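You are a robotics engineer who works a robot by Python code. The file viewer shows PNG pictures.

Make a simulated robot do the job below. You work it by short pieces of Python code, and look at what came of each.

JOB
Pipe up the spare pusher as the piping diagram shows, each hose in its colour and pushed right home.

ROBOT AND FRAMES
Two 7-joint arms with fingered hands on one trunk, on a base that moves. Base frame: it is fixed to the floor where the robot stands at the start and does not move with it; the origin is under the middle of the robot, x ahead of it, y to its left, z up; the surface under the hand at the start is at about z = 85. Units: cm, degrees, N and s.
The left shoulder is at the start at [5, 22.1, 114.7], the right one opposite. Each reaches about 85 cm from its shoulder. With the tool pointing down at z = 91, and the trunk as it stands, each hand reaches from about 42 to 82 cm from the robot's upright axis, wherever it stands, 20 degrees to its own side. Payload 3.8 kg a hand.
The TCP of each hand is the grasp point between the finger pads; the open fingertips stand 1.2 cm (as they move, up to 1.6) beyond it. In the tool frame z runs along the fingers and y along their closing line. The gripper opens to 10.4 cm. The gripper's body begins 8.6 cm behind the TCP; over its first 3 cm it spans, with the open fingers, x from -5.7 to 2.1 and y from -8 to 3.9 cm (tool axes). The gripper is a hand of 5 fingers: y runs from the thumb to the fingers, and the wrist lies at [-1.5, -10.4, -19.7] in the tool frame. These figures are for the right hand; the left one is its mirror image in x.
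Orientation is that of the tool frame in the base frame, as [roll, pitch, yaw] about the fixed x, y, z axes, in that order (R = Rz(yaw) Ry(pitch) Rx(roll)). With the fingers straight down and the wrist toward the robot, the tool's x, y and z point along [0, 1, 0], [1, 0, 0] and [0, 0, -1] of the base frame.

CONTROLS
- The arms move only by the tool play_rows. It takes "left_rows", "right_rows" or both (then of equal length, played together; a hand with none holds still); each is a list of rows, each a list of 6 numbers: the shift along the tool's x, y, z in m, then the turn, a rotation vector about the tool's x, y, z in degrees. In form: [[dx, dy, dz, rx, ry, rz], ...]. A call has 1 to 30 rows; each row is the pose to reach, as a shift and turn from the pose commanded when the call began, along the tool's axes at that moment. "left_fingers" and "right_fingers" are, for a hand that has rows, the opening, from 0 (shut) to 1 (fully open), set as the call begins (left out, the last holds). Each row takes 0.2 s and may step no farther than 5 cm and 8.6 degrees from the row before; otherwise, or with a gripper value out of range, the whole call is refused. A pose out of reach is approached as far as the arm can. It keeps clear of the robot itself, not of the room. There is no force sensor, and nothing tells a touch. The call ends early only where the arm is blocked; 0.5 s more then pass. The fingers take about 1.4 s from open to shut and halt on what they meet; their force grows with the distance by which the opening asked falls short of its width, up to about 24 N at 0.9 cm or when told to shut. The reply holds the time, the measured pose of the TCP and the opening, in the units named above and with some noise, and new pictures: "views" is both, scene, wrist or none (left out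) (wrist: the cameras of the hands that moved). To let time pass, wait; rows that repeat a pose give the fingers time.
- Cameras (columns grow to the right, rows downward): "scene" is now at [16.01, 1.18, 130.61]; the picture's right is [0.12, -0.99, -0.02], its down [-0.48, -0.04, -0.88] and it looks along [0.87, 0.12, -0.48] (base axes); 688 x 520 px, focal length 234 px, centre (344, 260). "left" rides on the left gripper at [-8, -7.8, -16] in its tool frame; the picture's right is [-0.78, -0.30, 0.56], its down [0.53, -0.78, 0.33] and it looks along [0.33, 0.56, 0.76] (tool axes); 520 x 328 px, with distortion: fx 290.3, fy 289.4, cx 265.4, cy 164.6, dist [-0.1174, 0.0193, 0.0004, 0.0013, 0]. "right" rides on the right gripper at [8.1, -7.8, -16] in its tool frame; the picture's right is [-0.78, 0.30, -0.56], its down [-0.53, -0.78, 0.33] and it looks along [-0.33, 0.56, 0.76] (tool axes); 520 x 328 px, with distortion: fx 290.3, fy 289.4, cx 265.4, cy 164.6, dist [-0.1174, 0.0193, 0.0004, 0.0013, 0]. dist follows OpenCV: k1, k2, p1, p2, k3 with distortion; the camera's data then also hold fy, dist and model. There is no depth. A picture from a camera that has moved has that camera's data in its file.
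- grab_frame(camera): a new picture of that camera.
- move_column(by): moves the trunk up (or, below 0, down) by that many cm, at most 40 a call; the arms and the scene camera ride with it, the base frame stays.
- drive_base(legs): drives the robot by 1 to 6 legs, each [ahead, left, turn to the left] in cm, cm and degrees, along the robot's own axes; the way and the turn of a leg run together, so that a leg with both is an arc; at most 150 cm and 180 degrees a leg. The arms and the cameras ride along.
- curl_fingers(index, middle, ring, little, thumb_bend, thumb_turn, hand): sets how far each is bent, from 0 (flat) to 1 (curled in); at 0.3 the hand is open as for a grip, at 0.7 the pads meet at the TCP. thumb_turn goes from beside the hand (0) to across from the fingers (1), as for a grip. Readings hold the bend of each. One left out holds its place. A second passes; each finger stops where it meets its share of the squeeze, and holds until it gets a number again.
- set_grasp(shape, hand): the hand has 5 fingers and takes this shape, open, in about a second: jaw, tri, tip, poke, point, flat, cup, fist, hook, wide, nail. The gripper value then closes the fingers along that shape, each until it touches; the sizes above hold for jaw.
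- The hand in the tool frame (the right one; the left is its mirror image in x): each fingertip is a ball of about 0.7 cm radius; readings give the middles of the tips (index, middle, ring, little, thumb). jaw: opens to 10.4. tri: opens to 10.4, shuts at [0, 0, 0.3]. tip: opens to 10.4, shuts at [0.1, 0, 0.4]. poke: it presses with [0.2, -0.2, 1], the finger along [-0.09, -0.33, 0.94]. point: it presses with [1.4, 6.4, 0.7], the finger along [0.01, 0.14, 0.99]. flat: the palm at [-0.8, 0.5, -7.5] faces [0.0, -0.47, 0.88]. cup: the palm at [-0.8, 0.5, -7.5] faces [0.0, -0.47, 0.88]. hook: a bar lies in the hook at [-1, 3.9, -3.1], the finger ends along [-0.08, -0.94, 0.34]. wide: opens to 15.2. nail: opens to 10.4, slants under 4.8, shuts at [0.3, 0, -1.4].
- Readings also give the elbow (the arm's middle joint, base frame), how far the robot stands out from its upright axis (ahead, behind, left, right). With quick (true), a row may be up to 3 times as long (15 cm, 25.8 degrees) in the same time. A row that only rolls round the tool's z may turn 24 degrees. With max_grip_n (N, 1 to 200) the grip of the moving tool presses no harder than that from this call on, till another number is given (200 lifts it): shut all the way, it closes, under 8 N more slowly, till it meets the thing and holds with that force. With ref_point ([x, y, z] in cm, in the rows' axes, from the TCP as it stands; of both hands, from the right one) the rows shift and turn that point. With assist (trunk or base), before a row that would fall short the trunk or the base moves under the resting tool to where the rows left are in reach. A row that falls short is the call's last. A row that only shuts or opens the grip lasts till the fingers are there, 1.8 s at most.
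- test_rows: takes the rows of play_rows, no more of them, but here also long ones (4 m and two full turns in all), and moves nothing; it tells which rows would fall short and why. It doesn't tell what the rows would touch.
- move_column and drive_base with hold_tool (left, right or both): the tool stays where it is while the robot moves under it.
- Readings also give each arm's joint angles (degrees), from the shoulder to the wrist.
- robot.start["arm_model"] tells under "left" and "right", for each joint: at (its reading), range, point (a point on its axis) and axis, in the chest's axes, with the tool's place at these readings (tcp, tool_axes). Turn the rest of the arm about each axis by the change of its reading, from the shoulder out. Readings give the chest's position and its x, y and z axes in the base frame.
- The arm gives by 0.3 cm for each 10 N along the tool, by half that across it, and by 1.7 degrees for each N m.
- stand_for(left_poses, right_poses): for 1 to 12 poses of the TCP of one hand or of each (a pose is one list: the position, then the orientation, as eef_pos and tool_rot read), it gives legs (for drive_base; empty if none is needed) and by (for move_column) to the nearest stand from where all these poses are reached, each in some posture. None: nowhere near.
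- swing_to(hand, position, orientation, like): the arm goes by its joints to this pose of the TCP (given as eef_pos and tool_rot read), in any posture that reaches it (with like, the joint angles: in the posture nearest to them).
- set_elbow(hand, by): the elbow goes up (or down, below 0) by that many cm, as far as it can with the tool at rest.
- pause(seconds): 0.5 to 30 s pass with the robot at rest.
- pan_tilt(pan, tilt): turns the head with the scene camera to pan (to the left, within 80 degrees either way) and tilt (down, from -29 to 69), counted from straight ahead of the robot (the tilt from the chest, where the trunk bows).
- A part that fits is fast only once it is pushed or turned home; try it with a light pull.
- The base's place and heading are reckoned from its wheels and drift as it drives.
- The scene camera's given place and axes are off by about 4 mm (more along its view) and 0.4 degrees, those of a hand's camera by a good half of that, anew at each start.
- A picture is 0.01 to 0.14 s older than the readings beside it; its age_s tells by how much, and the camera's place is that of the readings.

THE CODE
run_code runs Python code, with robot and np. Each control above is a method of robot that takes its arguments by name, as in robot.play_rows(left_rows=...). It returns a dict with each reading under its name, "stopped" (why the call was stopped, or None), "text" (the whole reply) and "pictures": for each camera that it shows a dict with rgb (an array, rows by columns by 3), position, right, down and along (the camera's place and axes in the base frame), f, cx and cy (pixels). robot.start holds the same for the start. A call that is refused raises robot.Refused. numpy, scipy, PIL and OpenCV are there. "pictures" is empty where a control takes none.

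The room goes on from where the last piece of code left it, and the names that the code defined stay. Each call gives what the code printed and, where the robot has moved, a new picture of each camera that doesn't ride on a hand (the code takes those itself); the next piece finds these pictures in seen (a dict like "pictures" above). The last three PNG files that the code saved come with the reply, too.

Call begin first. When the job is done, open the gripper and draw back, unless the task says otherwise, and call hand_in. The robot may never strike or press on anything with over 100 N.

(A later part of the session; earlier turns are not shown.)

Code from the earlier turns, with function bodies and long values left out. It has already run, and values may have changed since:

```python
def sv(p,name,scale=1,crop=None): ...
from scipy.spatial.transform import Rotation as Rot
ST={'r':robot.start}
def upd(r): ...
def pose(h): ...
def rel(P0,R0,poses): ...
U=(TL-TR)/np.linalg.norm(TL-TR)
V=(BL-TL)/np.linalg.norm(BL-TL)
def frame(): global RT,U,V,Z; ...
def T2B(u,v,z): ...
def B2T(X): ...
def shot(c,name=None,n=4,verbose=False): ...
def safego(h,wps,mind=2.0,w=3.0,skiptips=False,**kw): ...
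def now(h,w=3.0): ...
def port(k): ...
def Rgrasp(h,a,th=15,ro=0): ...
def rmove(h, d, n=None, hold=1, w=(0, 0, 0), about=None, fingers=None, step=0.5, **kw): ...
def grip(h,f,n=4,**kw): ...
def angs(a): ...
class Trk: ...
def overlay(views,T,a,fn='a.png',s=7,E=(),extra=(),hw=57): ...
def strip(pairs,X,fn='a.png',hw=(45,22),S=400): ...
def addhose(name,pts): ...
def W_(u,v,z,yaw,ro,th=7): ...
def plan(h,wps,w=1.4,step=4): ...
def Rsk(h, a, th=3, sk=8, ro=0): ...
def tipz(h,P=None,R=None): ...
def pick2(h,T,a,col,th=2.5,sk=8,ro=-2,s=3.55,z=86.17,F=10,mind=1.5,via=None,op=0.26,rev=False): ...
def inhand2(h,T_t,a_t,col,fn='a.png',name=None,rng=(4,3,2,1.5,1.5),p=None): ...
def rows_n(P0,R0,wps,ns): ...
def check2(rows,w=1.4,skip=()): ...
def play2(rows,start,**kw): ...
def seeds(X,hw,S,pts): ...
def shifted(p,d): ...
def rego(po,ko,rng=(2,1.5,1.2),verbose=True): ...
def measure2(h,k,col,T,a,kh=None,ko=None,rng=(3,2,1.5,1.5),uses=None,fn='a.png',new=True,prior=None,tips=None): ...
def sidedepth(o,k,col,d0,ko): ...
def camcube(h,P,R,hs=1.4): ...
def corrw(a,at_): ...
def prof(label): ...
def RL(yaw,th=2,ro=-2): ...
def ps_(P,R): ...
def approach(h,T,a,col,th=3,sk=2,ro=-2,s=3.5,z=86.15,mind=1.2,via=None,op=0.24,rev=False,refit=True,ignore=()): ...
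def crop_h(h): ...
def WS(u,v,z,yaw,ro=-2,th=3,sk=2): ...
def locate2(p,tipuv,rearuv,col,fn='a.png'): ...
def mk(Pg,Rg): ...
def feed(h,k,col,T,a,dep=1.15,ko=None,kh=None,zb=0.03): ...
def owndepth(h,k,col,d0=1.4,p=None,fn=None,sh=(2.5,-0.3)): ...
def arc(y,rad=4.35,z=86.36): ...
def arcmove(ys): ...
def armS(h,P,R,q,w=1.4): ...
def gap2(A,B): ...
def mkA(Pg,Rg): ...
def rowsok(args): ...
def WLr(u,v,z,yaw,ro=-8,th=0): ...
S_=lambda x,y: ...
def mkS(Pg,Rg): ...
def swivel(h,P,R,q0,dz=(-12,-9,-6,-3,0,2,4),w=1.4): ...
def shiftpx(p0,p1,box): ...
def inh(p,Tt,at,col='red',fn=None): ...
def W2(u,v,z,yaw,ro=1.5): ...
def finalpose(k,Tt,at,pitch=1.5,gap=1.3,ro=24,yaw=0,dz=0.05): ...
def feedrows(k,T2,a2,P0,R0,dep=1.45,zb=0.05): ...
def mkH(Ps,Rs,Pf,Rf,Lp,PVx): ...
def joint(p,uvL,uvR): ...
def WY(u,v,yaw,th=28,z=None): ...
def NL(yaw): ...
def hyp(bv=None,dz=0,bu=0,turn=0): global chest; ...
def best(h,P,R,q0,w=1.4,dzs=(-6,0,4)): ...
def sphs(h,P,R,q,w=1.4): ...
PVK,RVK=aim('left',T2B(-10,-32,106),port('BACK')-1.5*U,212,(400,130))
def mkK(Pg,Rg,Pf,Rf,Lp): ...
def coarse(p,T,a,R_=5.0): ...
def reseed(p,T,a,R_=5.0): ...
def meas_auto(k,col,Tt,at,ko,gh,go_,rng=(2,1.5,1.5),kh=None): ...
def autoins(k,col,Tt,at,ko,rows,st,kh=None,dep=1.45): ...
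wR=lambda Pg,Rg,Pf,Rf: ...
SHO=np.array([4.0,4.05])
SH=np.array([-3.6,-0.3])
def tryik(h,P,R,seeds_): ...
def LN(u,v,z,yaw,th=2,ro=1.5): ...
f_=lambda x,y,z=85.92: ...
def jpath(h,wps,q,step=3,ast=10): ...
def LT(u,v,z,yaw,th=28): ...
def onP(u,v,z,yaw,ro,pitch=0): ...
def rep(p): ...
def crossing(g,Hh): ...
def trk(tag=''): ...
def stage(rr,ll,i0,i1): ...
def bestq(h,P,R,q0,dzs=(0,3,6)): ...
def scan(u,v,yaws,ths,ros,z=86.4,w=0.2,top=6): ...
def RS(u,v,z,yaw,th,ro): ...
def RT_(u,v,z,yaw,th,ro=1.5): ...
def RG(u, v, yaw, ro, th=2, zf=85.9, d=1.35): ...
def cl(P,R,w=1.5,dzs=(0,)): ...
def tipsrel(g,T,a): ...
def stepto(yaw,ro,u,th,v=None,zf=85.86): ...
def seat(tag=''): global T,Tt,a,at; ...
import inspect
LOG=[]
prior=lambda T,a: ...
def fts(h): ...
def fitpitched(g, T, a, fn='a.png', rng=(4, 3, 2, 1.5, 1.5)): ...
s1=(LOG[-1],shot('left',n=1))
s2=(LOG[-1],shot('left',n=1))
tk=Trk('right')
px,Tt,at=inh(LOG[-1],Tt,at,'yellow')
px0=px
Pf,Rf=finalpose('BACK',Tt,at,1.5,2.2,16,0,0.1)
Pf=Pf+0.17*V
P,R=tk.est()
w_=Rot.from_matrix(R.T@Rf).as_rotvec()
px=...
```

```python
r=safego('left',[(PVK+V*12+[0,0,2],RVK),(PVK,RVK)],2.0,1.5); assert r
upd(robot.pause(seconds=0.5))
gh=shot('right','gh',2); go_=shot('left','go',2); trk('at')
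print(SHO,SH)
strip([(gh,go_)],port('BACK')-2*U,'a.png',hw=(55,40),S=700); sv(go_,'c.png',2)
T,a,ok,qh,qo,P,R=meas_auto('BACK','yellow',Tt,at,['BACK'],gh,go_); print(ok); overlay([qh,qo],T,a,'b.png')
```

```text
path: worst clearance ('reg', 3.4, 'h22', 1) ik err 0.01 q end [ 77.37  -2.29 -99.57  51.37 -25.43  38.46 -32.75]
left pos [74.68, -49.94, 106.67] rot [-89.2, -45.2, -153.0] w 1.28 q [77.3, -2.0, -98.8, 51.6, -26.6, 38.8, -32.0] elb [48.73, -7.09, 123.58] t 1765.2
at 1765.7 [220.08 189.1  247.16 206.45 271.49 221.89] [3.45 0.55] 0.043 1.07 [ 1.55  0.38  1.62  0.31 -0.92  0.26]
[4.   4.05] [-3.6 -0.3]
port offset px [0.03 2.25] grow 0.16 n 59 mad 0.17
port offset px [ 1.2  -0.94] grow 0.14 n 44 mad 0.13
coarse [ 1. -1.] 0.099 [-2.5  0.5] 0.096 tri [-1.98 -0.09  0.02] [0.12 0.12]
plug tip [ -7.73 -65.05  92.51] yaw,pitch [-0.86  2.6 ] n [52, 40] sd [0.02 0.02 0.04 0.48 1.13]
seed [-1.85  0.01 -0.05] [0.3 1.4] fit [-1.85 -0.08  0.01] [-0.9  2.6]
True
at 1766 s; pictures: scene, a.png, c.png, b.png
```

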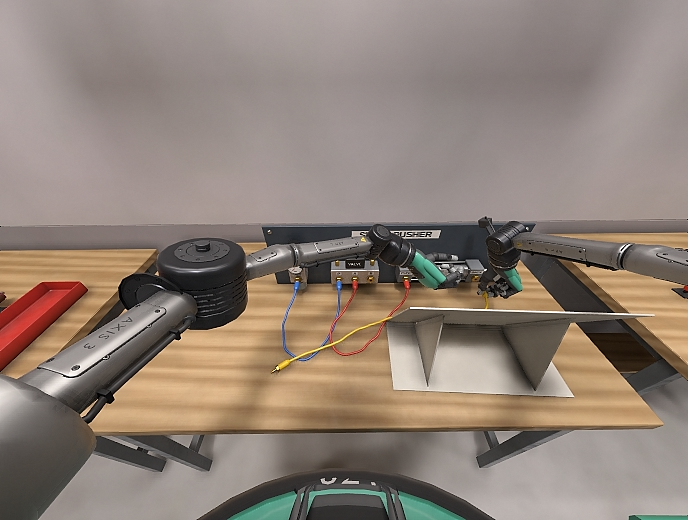

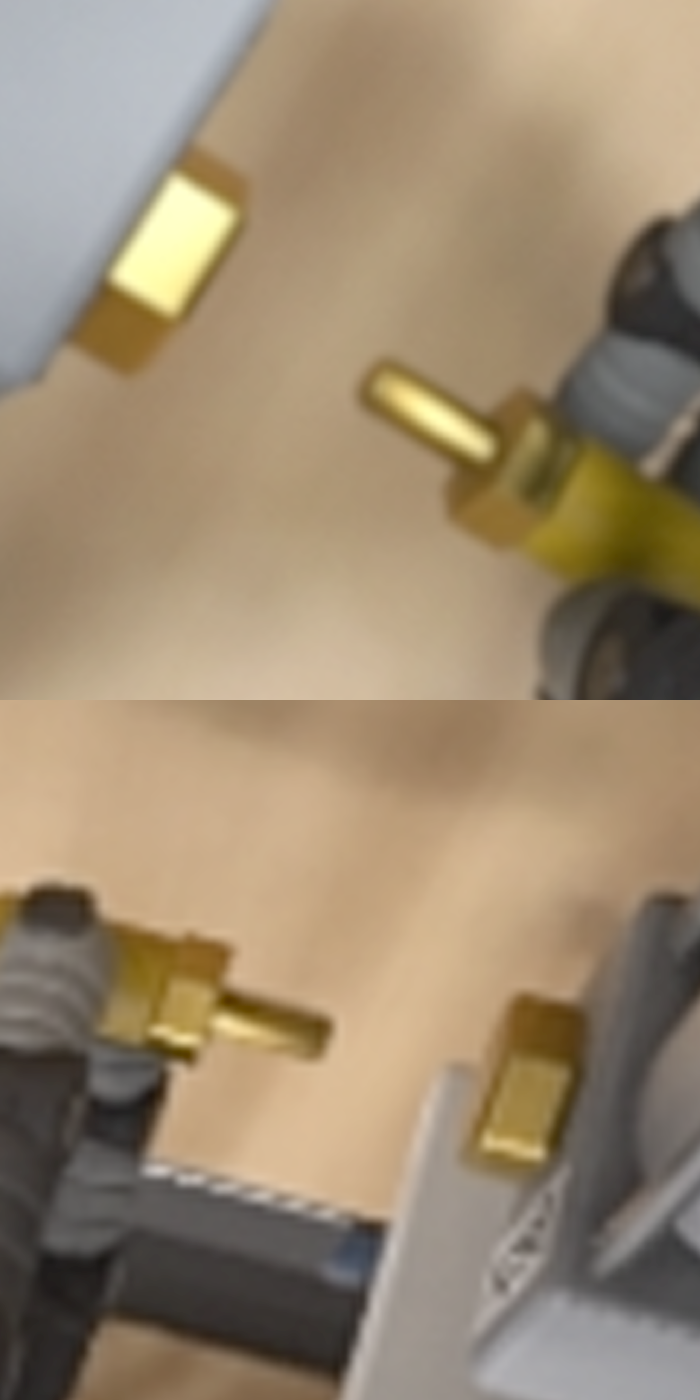

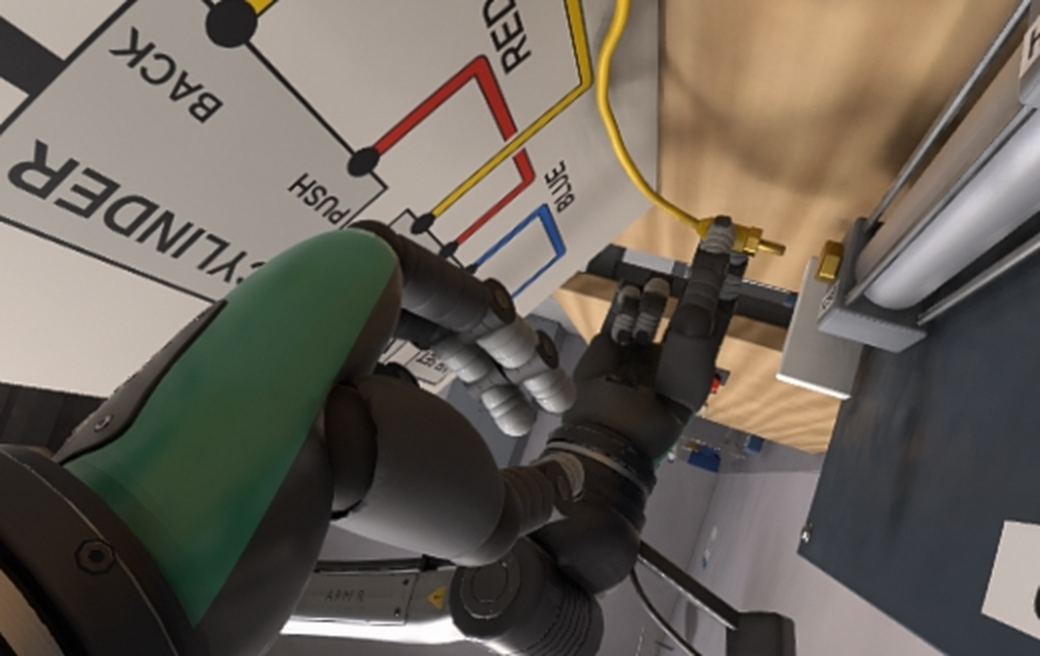

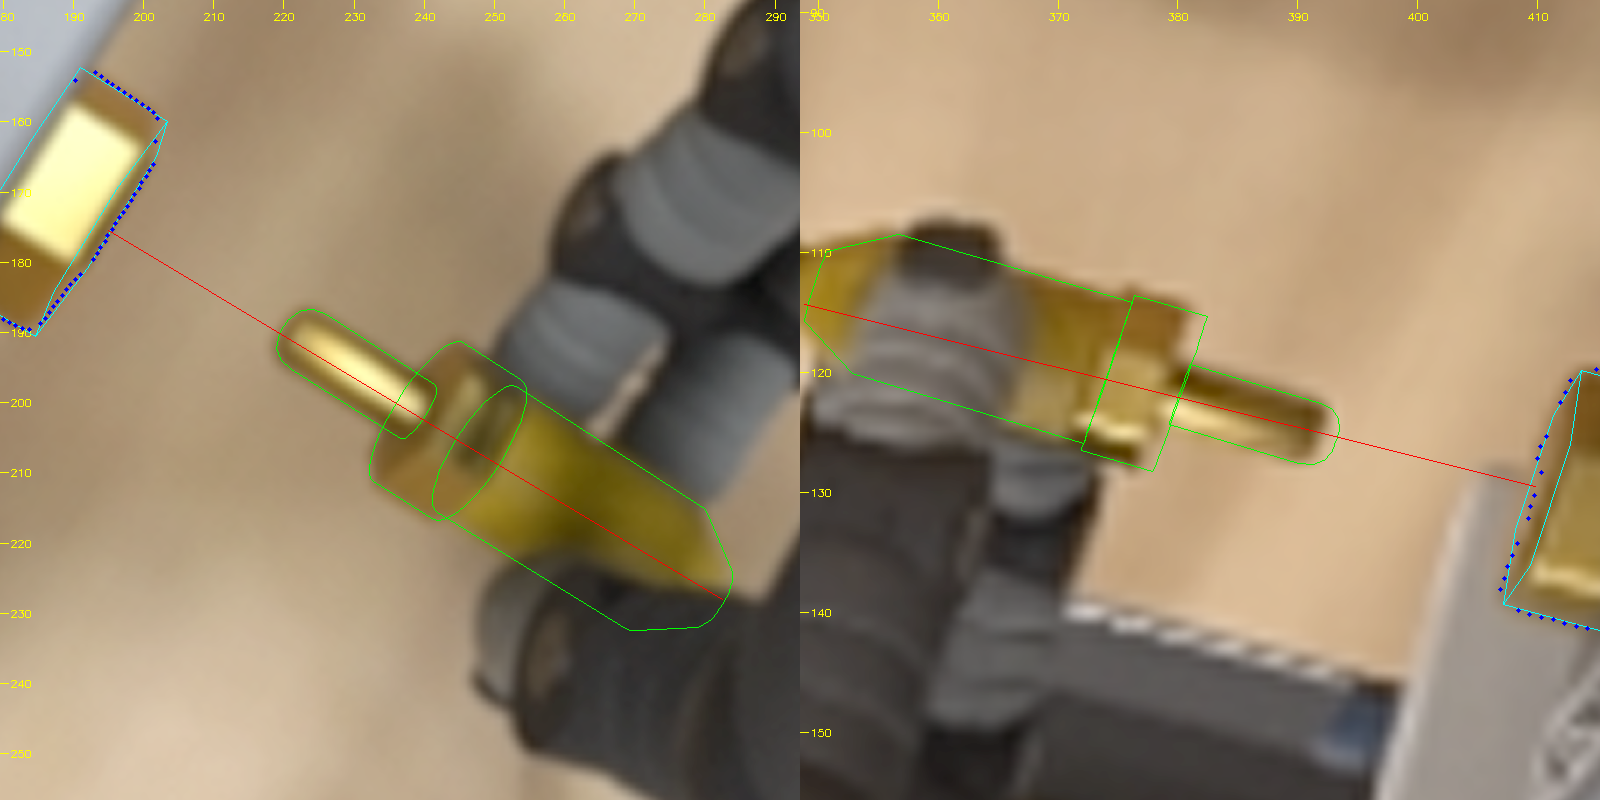

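```python
def meas2(k,ko,kh=None):
    global Tt,at
    gh=shot('right','gh',1); go_=shot('left','go',1)
    T,a,ok,qh,qo,P,R=meas_auto(k,'yellow',Tt,at,ko,gh,go_,kh=kh); e=RT.T@(T-port(k))
    return e,a,ok,qh,qo,gh,go_,T
k='BACK'; SHO=np.array([4.0,6.2]); SH=np.array([-2.5,-1.2])
trk('pre'); px,Tt,at=inh(LOG[-1],Tt,at,'yellow')
tk=Trk('right'); P,R=tk.est(); tk.to(P+1.45*U+0.08*V+[0,0,0.0],step=0.5)
e,a,ok,qh,qo,gh,go_,T=meas2(k,[k]); print(e,ok); overlay([qh,qo],T,a,'b.png'); s1=(gh,go_); seq=[s1]
if ok and np.abs(e[1:]).max()<0.14 and abs(angs(a)[1])<7 and abs(angs(a)[0])<6:
    P,R=tk.est(); cvec=-e[1]*V-e[2]*Z
    P0,R0=tk.est(); poses=[(P0+cvec+0.1*U,R0)]+[(P0+cvec+d*U,R0) for d in np.linspace(0.1,-e[0]+0.55,5)[1:]]; poses+=[poses[-1]]
    r=upd(robot.play_rows(right_rows=rel(P0,R0,poses))); tk=Trk('right'); print('fed',B2T(pose('right')[0]),B2T(P0))
    seq.append((shot('right',n=1),shot('left',n=1))); trk('fed')
strip(seq,port(k)-1.5*U,'a.png',hw=(45,30),S=600)
```

```text
pre 1765.7 [220.1  189.13 247.2  206.42 271.53 221.8 ] [3.45 0.55] 0.04 1.07 [ 1.55  0.38  1.62  0.31 -0.92  0.26]
to [-10.19 -64.4   92.82] meas-target [-0.   -0.04  0.14] [ 0.06 -0.05  0.08] [-0.02  0.06 -0.09] w 1.07
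port offset px [ 0.44 -1.21] grow 0.2 n 44 mad 0.14
port offset px [-0.02 -0.15] grow 0.17 n 45 mad 0.14
coarse [1.  0.5] 0.103 [-2.  0.] 0.104 tri [-0.57 -0.01  0.07] [0.07 0.07]
plug tip [ -6.32 -64.97  92.57] yaw,pitch [-1.09  2.97] n [53, 45] sd [0.02 0.02 0.03 0.48 1.12]
seed [-0.43  0.    0.04] [-1.5  1. ] fit [-0.44  0.    0.07] [-1.1  3. ]
[-0.44  0.    0.07] True
fed [ -9.35 -64.38  92.85] [-10.18 -64.42  92.88]
fed 1768.7 [221.02 189.35 247.92 206.93 272.13 222.61] [3.38 0.57] 0.053 1.06 [ 1.55  0.38  1.62  0.31 -0.92  0.26]
at 1769 s; pictures: scene, b.png, a.png
```

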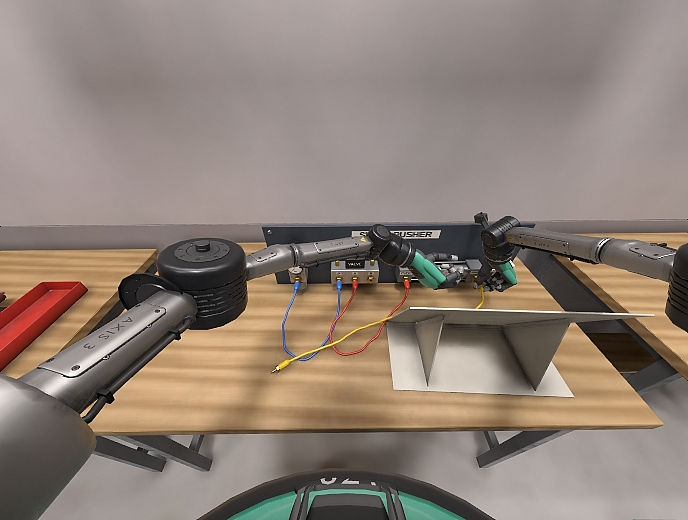

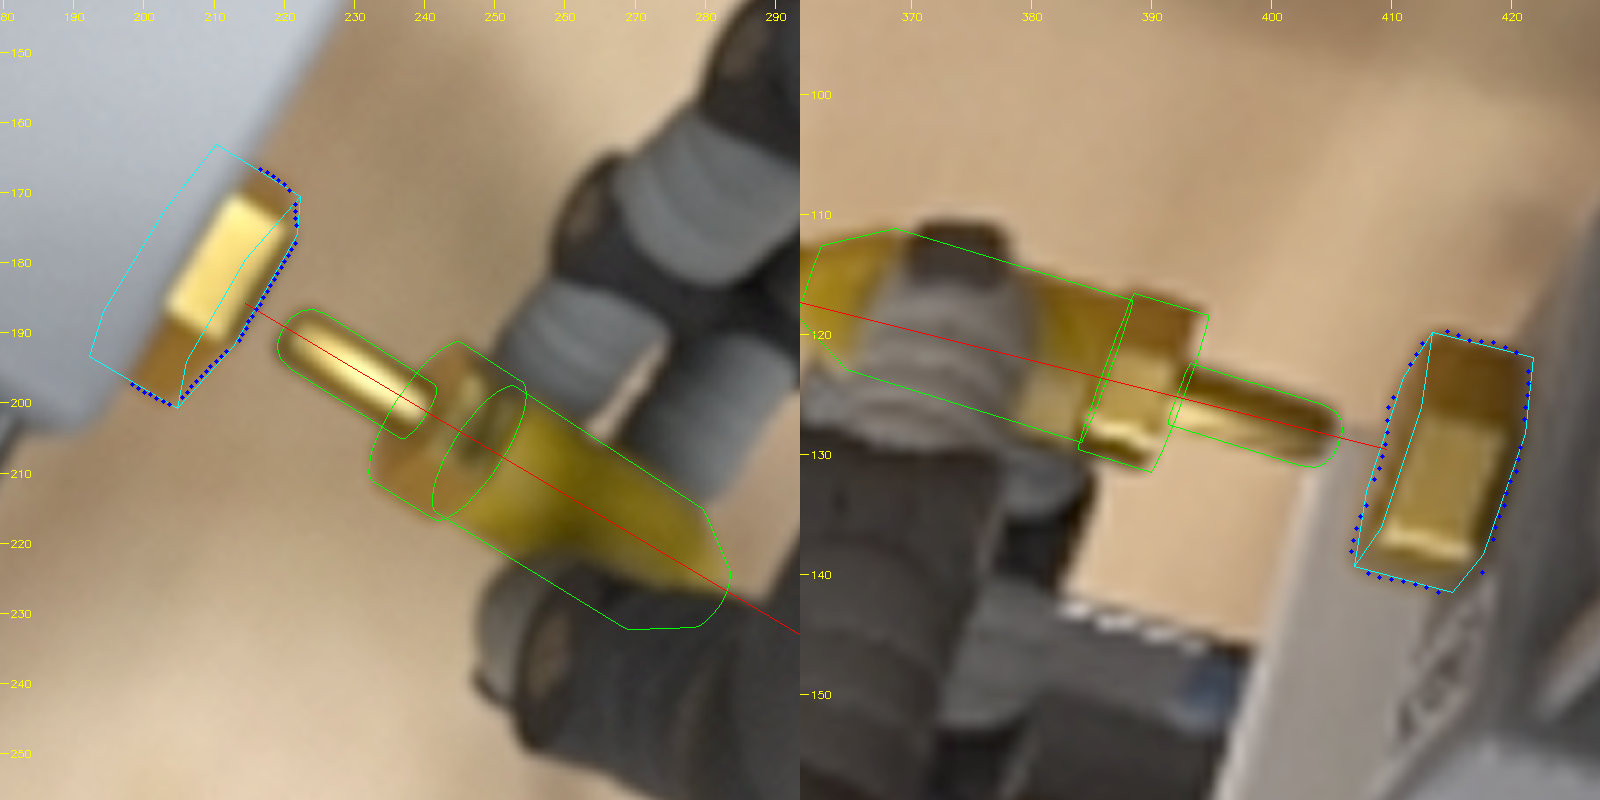

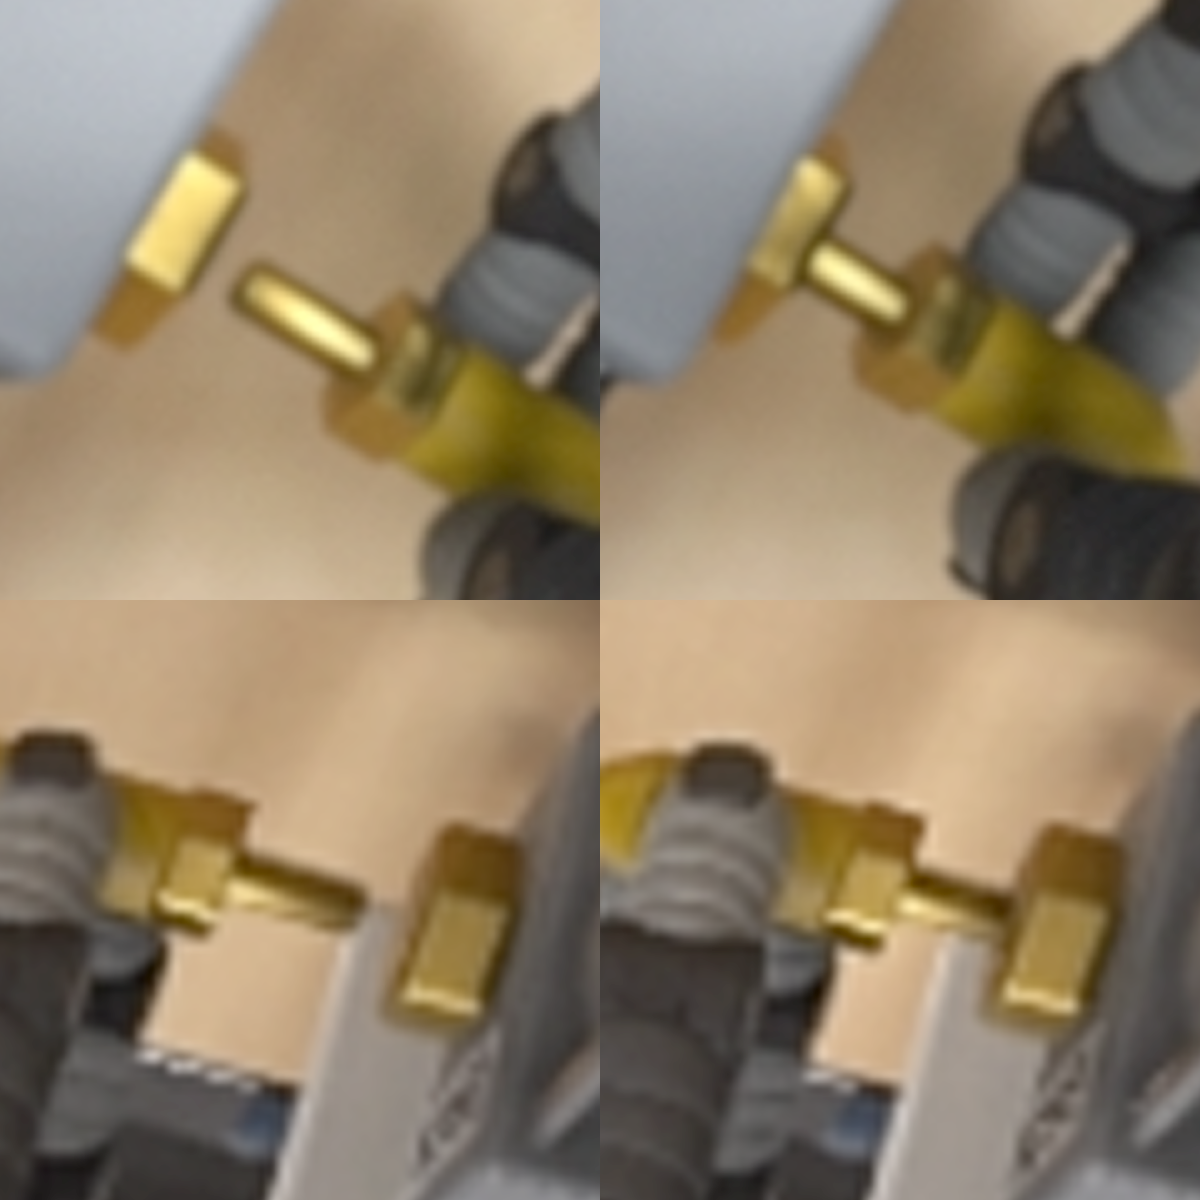

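```python
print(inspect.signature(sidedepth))
d0=sidedepth('left',k,'yellow',0.3,[k]); print(d0[:2])
rmove('right',0.3*U,step=0.15,hold=1); d1=sidedepth('left',k,'yellow',d0[0]+0.2,[k]); print(d1[:2]); trk('f2')
strip([seq[-1],(LOG[-1],d1[2])],port(k)-1.5*U,'a.png',hw=(45,30),S=600)
```

```text
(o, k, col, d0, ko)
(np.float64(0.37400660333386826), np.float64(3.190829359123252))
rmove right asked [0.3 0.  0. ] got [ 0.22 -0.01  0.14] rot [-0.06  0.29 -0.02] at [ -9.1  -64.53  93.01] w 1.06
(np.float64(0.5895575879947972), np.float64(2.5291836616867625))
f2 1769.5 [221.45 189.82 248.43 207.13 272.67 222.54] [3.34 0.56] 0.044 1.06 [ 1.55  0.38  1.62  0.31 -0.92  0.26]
at 1770 s; pictures: scene, a.png
```

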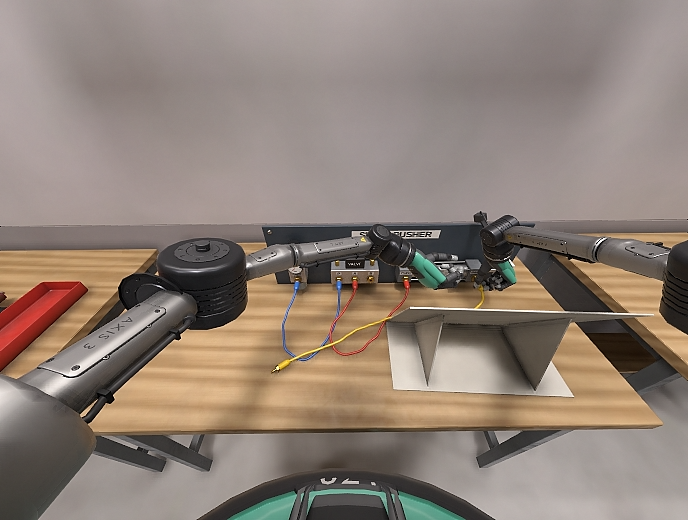

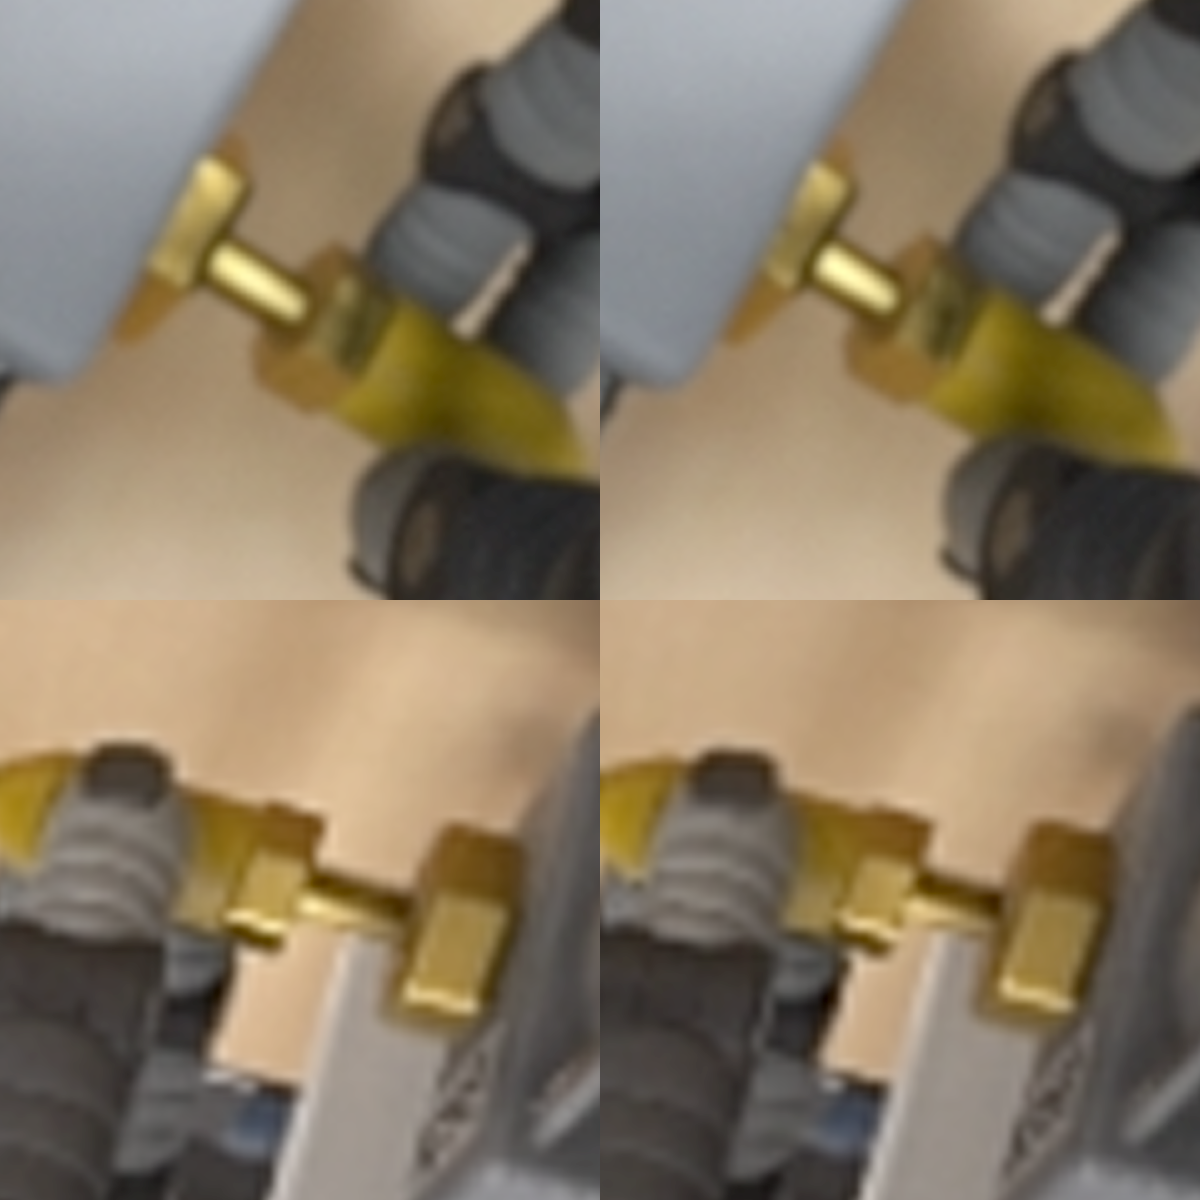

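```python
d=d1[0]; sq=[]
for i in range(3):
    rmove('right',0.27*U,step=0.15,hold=1); d2=sidedepth('left',k,'yellow',d+0.15,[k]); print(d2[:2]); trk('f%d'%i); sq.append((LOG[-1],d2[2]))
    adv=d2[0]-d; d=d2[0]
    if adv<0.08 or d>1.0: break
strip(sq,port(k)-1.5*U,'a.png',hw=(45,30),S=450); cc=camcube('right',*pose('right')); print(cc[:,0].max(),cc[:,2].min())
```

```text
rmove right asked [0.27 0.   0.  ] got [ 0.41  0.13 -0.22] rot [ 0.11 -0.13  0.02] at [ -8.69 -64.4   92.79] w 1.06
(np.float64(0.8426509904838855), np.float64(1.6086241040350662))
f0 1770.3 [221.52 190.12 248.57 207.27 272.85 222.52] [3.33 0.54] 0.038 1.06 [ 1.56  0.41  1.61  0.42 -0.92  0.26]
rmove right asked [0.27 0.   0.  ] got [ 0.17 -0.16  0.05] rot [-0.19 -0.09 -0.13] at [ -8.52 -64.56  92.84] w 1.06
(np.float64(0.9568106645779243), np.float64(1.689432106298648))
f1 1771.4 [222.42 189.5  249.12 207.23 273.15 223.05] [3.29 0.61] 0.061 1.06 [ 1.56  0.41  1.61  0.42 -0.92  0.26]
rmove right asked [0.27 0.   0.  ] got [0.02 0.03 0.09] rot [-0.01  0.17 -0.06] at [ -8.51 -64.54  92.93] w 1.07
(np.float64(1.0350830903318344), np.float64(1.8712368830788637))
f2 1772.0 [222.76 190.32 249.62 207.68 273.74 223.15] [3.25 0.58] 0.048 1.07 [ 1.56  0.41  1.67  0.36 -0.86  0.33]
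1.0227382680686847 110.08970252855055
at 1772 s; pictures: scene, a.png
```

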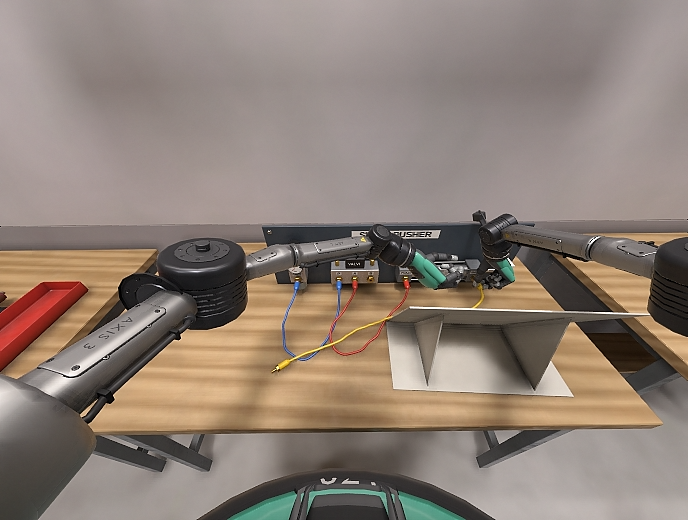

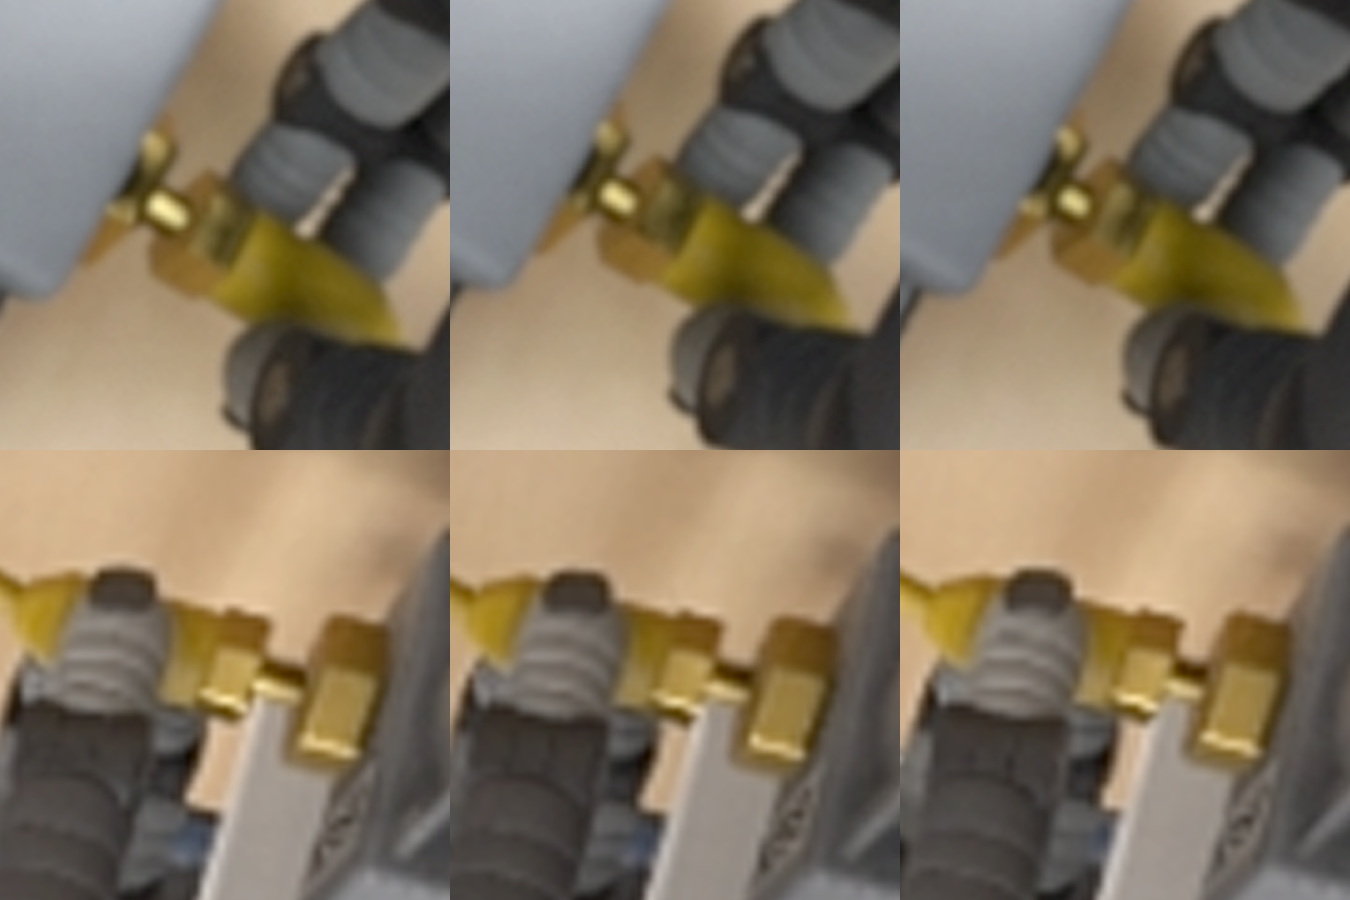

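```python
import dis,io
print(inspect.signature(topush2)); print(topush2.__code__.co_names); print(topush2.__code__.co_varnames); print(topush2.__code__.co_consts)
b=io.StringIO(); dis.dis(topush2,file=b); L=[]
for l in b.getvalue().splitlines():
    t=l.split()
    if not t: L.append('\n'); continue
    op=[x for x in t if x.isupper() and len(x)>3 and x[0]!='('][:1]
    arg=l[l.find('('):] if '(' in l else ''
    if op and op[0] in('PRECALL','PUSH_NULL','CACHE','RESUME'): continue
    L.append((op[0].replace('LOAD_','')[:7] if op and not op[0].startswith('LOAD') else '')+arg)
print(' '.join(L))
```

```text
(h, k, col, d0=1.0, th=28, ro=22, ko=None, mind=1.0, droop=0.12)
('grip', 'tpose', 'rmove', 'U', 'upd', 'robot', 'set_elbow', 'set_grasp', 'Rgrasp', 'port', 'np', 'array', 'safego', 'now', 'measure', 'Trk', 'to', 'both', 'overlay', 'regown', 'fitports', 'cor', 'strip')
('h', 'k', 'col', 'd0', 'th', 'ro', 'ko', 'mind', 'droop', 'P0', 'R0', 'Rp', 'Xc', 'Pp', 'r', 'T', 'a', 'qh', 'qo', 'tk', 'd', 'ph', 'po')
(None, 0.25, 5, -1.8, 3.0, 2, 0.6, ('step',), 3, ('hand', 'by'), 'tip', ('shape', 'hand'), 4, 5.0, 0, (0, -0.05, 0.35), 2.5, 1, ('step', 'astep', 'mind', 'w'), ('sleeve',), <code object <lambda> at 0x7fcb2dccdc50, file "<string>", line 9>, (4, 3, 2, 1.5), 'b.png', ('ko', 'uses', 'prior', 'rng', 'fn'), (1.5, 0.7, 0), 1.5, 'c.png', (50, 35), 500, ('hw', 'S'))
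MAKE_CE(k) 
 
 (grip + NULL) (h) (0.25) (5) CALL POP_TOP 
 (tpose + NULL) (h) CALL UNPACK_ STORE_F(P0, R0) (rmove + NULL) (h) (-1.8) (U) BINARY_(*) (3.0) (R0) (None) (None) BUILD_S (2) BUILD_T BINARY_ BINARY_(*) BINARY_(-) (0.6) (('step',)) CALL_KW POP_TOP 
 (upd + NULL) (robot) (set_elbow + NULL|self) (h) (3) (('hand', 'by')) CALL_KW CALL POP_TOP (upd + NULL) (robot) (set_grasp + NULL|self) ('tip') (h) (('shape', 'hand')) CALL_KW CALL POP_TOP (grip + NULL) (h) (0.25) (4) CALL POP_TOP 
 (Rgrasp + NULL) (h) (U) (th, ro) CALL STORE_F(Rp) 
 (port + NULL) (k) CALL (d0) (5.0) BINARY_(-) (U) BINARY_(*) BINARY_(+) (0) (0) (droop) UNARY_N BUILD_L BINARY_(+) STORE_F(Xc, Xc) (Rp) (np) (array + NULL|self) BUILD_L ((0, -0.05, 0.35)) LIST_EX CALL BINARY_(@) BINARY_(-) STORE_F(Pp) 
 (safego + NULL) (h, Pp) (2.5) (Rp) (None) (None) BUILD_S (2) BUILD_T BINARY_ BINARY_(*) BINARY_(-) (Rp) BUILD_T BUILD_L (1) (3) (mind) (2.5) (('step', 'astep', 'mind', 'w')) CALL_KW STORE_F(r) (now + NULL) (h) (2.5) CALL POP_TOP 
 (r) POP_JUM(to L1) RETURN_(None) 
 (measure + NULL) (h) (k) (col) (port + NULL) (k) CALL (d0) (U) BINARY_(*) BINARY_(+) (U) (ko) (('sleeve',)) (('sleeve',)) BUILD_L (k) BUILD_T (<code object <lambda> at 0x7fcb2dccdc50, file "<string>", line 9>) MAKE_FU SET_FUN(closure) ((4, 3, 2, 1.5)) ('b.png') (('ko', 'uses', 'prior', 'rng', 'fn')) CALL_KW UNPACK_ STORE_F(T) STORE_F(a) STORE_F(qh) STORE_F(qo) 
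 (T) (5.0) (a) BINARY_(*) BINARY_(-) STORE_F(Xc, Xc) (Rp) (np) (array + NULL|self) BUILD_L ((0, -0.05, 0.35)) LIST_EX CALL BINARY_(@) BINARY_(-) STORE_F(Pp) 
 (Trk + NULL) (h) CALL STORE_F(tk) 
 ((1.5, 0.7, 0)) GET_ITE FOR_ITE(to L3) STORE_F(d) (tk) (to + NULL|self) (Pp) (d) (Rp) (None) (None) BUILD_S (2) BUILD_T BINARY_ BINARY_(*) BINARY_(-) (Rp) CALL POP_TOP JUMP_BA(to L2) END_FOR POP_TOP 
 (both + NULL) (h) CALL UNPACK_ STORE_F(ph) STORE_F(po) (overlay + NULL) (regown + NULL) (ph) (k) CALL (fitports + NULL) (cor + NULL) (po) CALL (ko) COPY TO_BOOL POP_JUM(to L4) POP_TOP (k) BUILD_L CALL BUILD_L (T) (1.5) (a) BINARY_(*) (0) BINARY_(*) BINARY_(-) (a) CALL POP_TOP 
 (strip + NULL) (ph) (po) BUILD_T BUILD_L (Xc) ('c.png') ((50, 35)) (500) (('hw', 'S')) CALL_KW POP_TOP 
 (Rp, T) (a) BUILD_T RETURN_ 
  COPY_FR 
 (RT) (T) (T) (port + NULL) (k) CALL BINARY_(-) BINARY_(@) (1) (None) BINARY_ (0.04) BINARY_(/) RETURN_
at 1772 s; pictures: none, as the robot has not moved
```

```python
q0=np.array(ST['r']['right_joint angles'],float)
for th in (20,23,26):
  for ro in (16,22):
    Rp=Rgrasp('right',U,th,ro); Xc=port(k)+(1.0-5.0)*U+[0,0,-0.12]; Pp=Xc-Rp@np.array([0,-0.05,0.35])
    print(th,ro,cl(Pp,Rp,2.5),cl(Pp-2.5*Rp[:,2],Rp,2.5))
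P0,R0=pose('right'); P1=P0-2.2*U-3*R0[:,2]; print('retreat open',cl(P1,R0,10.4))
Rp=Rgrasp('right',U,26,22); Pp=Xc-Rp@np.array([0,-0.05,0.35])
check2({'right':[(P1,R0),(Pp-2.5*Rp[:,2],Rp),(Pp,Rp)],'left':[(PVK,RVK)]*3},w=2.5)
check2({'right':[(P1,R0)],'left':[(PVK,RVK)]},w=10.4)
```

```text
20 16 (np.float64(0.1), np.float64(77.0), {}) (np.float64(0.1), np.float64(82.0), {})
20 22 (np.float64(0.0), np.float64(75.0), {}) (np.float64(0.0), np.float64(79.0), {})
23 16 (np.float64(0.1), np.float64(80.0), {}) (np.float64(0.1), np.float64(84.0), {})
23 22 (np.float64(0.1), np.float64(78.0), {}) (np.float64(0.1), np.float64(82.0), {})
26 16 (np.float64(0.1), np.float64(82.0), {'stand': (2.7, 'fa5')}) (np.float64(0.1), np.float64(87.0), {})
26 22 (np.float64(0.1), np.float64(80.0), {'stand': (2.9, 'fa6')}) (np.float64(0.1), np.float64(85.0), {})
retreat open (np.float64(0.0), np.float64(67.0), {'cyl': (2.1, 'h3')})
0 ('r', [-11.0, -65.4, 95.7], np.float64(0.0), {}) ('l', [-14.5, -51.0, 106.4], np.float64(0.0), {}) arm 7.3
1 ('r', [-11.1, -66.0, 94.7], np.float64(0.1), {}) ('l', [-14.5, -51.0, 106.4], np.float64(0.0), {}) arm 8.1
2 ('r', [-10.0, -65.1, 92.7], np.float64(0.0), {'stand': (2.9, 'fa6')}) ('l', [-14.5, -51.0, 106.4], np.float64(0.0), {}) arm 5.9
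{'right': array([  84.4 ,   59.26, -112.31,   80.37, -118.69,   51.68,  -39.8 ]), 'left': array([ 76.83,  -2.53, -98.66,  50.5 , -26.53,  39.15, -32.49])}
0 ('r', [-11.0, -65.4, 95.7], np.float64(0.0), {'cyl': (2.1, 'h3')}) ('l', [-14.5, -51.0, 106.4], np.float64(0.0), {}) arm 6.8
{'right': array([  90.07,   48.86, -113.39,   66.61, -102.97,   71.82,  -66.76]), 'left': array([ 76.83,  -2.52, -98.66,  50.51, -26.53,  39.15, -32.49])}
at 1772 s; pictures: none, as the robot has not moved
```

```python
col='yellow'
rmove('right',-0.4*U,step=0.2)
out=topush2('right',k,col,1.0,th=26,ko=[k]); print(out)
```

```text
rmove right asked [-0.4 -0.   0. ] got [-0.    0.05 -0.01] rot [ 0.1  -0.14  0.19] at [ -8.51 -64.48  92.92] w 1.07
grip 2.52 [0.6, 0.6, 0.95, 0.97, 0.61, 1.0] [[1.0, 2.04, 0.4], [-0.92, 2.01, 0.33], [-0.02, -2.15, 0.25]]
rmove right asked [-1.97 -0.82  2.88] got [-2.12 -0.95  2.92] rot [-0.02 -0.2   0.02] at [-10.52 -65.28  95.75] w 2.52
grip 2.47 [0.59, 0.93, 0.95, 0.96, 0.61, 1.0] [[-0.04, 2.01, 0.41], [-0.89, -0.42, -4.75], [0.0, -2.06, 0.36]]
path: worst clearance ('cyl', 3.3, 'h5', 0) ik err 0.02 q end [ 100.56   58.8  -132.79   84.51 -112.7    46.72  -36.58]
right pos [79.78, -64.8, 94.86] rot [-155.6, -24.1, -4.2] w 2.47 q [94.0, 61.0, -123.5, 84.0, -115.5, 49.4, -38.6] elb [42.82, -72.34, 130.93] t 1782.9
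  now [-11.1  -66.19  94.86] {'panel': (9.4, 'h0'), 'reg': (49.3, 'h21'), 'valve': (29.5, 'h7'), 'cyl': (4.2, 'h3'), 'stand': (4.4, 'h13'), 'blue': (40.5, 'h7'), 'red': (20.1, 'h7'), 'table': (7.5, 'h1'), 'wall': (30.7, 'h22'), 'arm': (8.2, '21-1')}
port offset px [-2.94 -0.95] grow -0.0 n 21 mad 0.11
port offset px [-1.5 -0.1] grow 0.16 n 42 mad 0.13
plug tip [ -4.92 -64.95  92.51] yaw,pitch [-4.61  0.06] n [26, 34] sd [0.03 0.06 0.07 0.96 1.15]
==> tip rel port (u,v,z) [0.96 0.02 0.01] yaw,pitch [-4.6  0.1]
to [-10.71 -65.22  94.03] meas-target [ 0.18  0.   -0.14] [ 0.15  0.09 -0.1 ] [ 0.1   0.06 -0.1 ] w 2.47
to [-10.36 -64.95  93.36] meas-target [ 0.09 -0.05 -0.1 ] [-0.05 -0.14  0.02] [ 0.18 -0.03 -0.07] w 2.47
to [-10.06 -64.72  92.78] meas-target [ 0.1  -0.07 -0.03] [0.09 0.04 0.05] [ 0.15 -0.   -0.07] w 2.47
port offset px [2.33 2.06] grow 0.25 n 73 mad 0.08
port offset px [ 0.19 -0.49] grow 0.17 n 19 mad 0.17
(array([[ 0.91,  0.1 ,  0.4 ],
       [-0.07, -0.92,  0.38],
       [ 0.41, -0.37, -0.83]]), array([ 85.79, -62.9 ,  92.51]), array([1.  , 0.03, 0.  ]))
at 1786 s; pictures: scene, b.png, a.png, c.png
```

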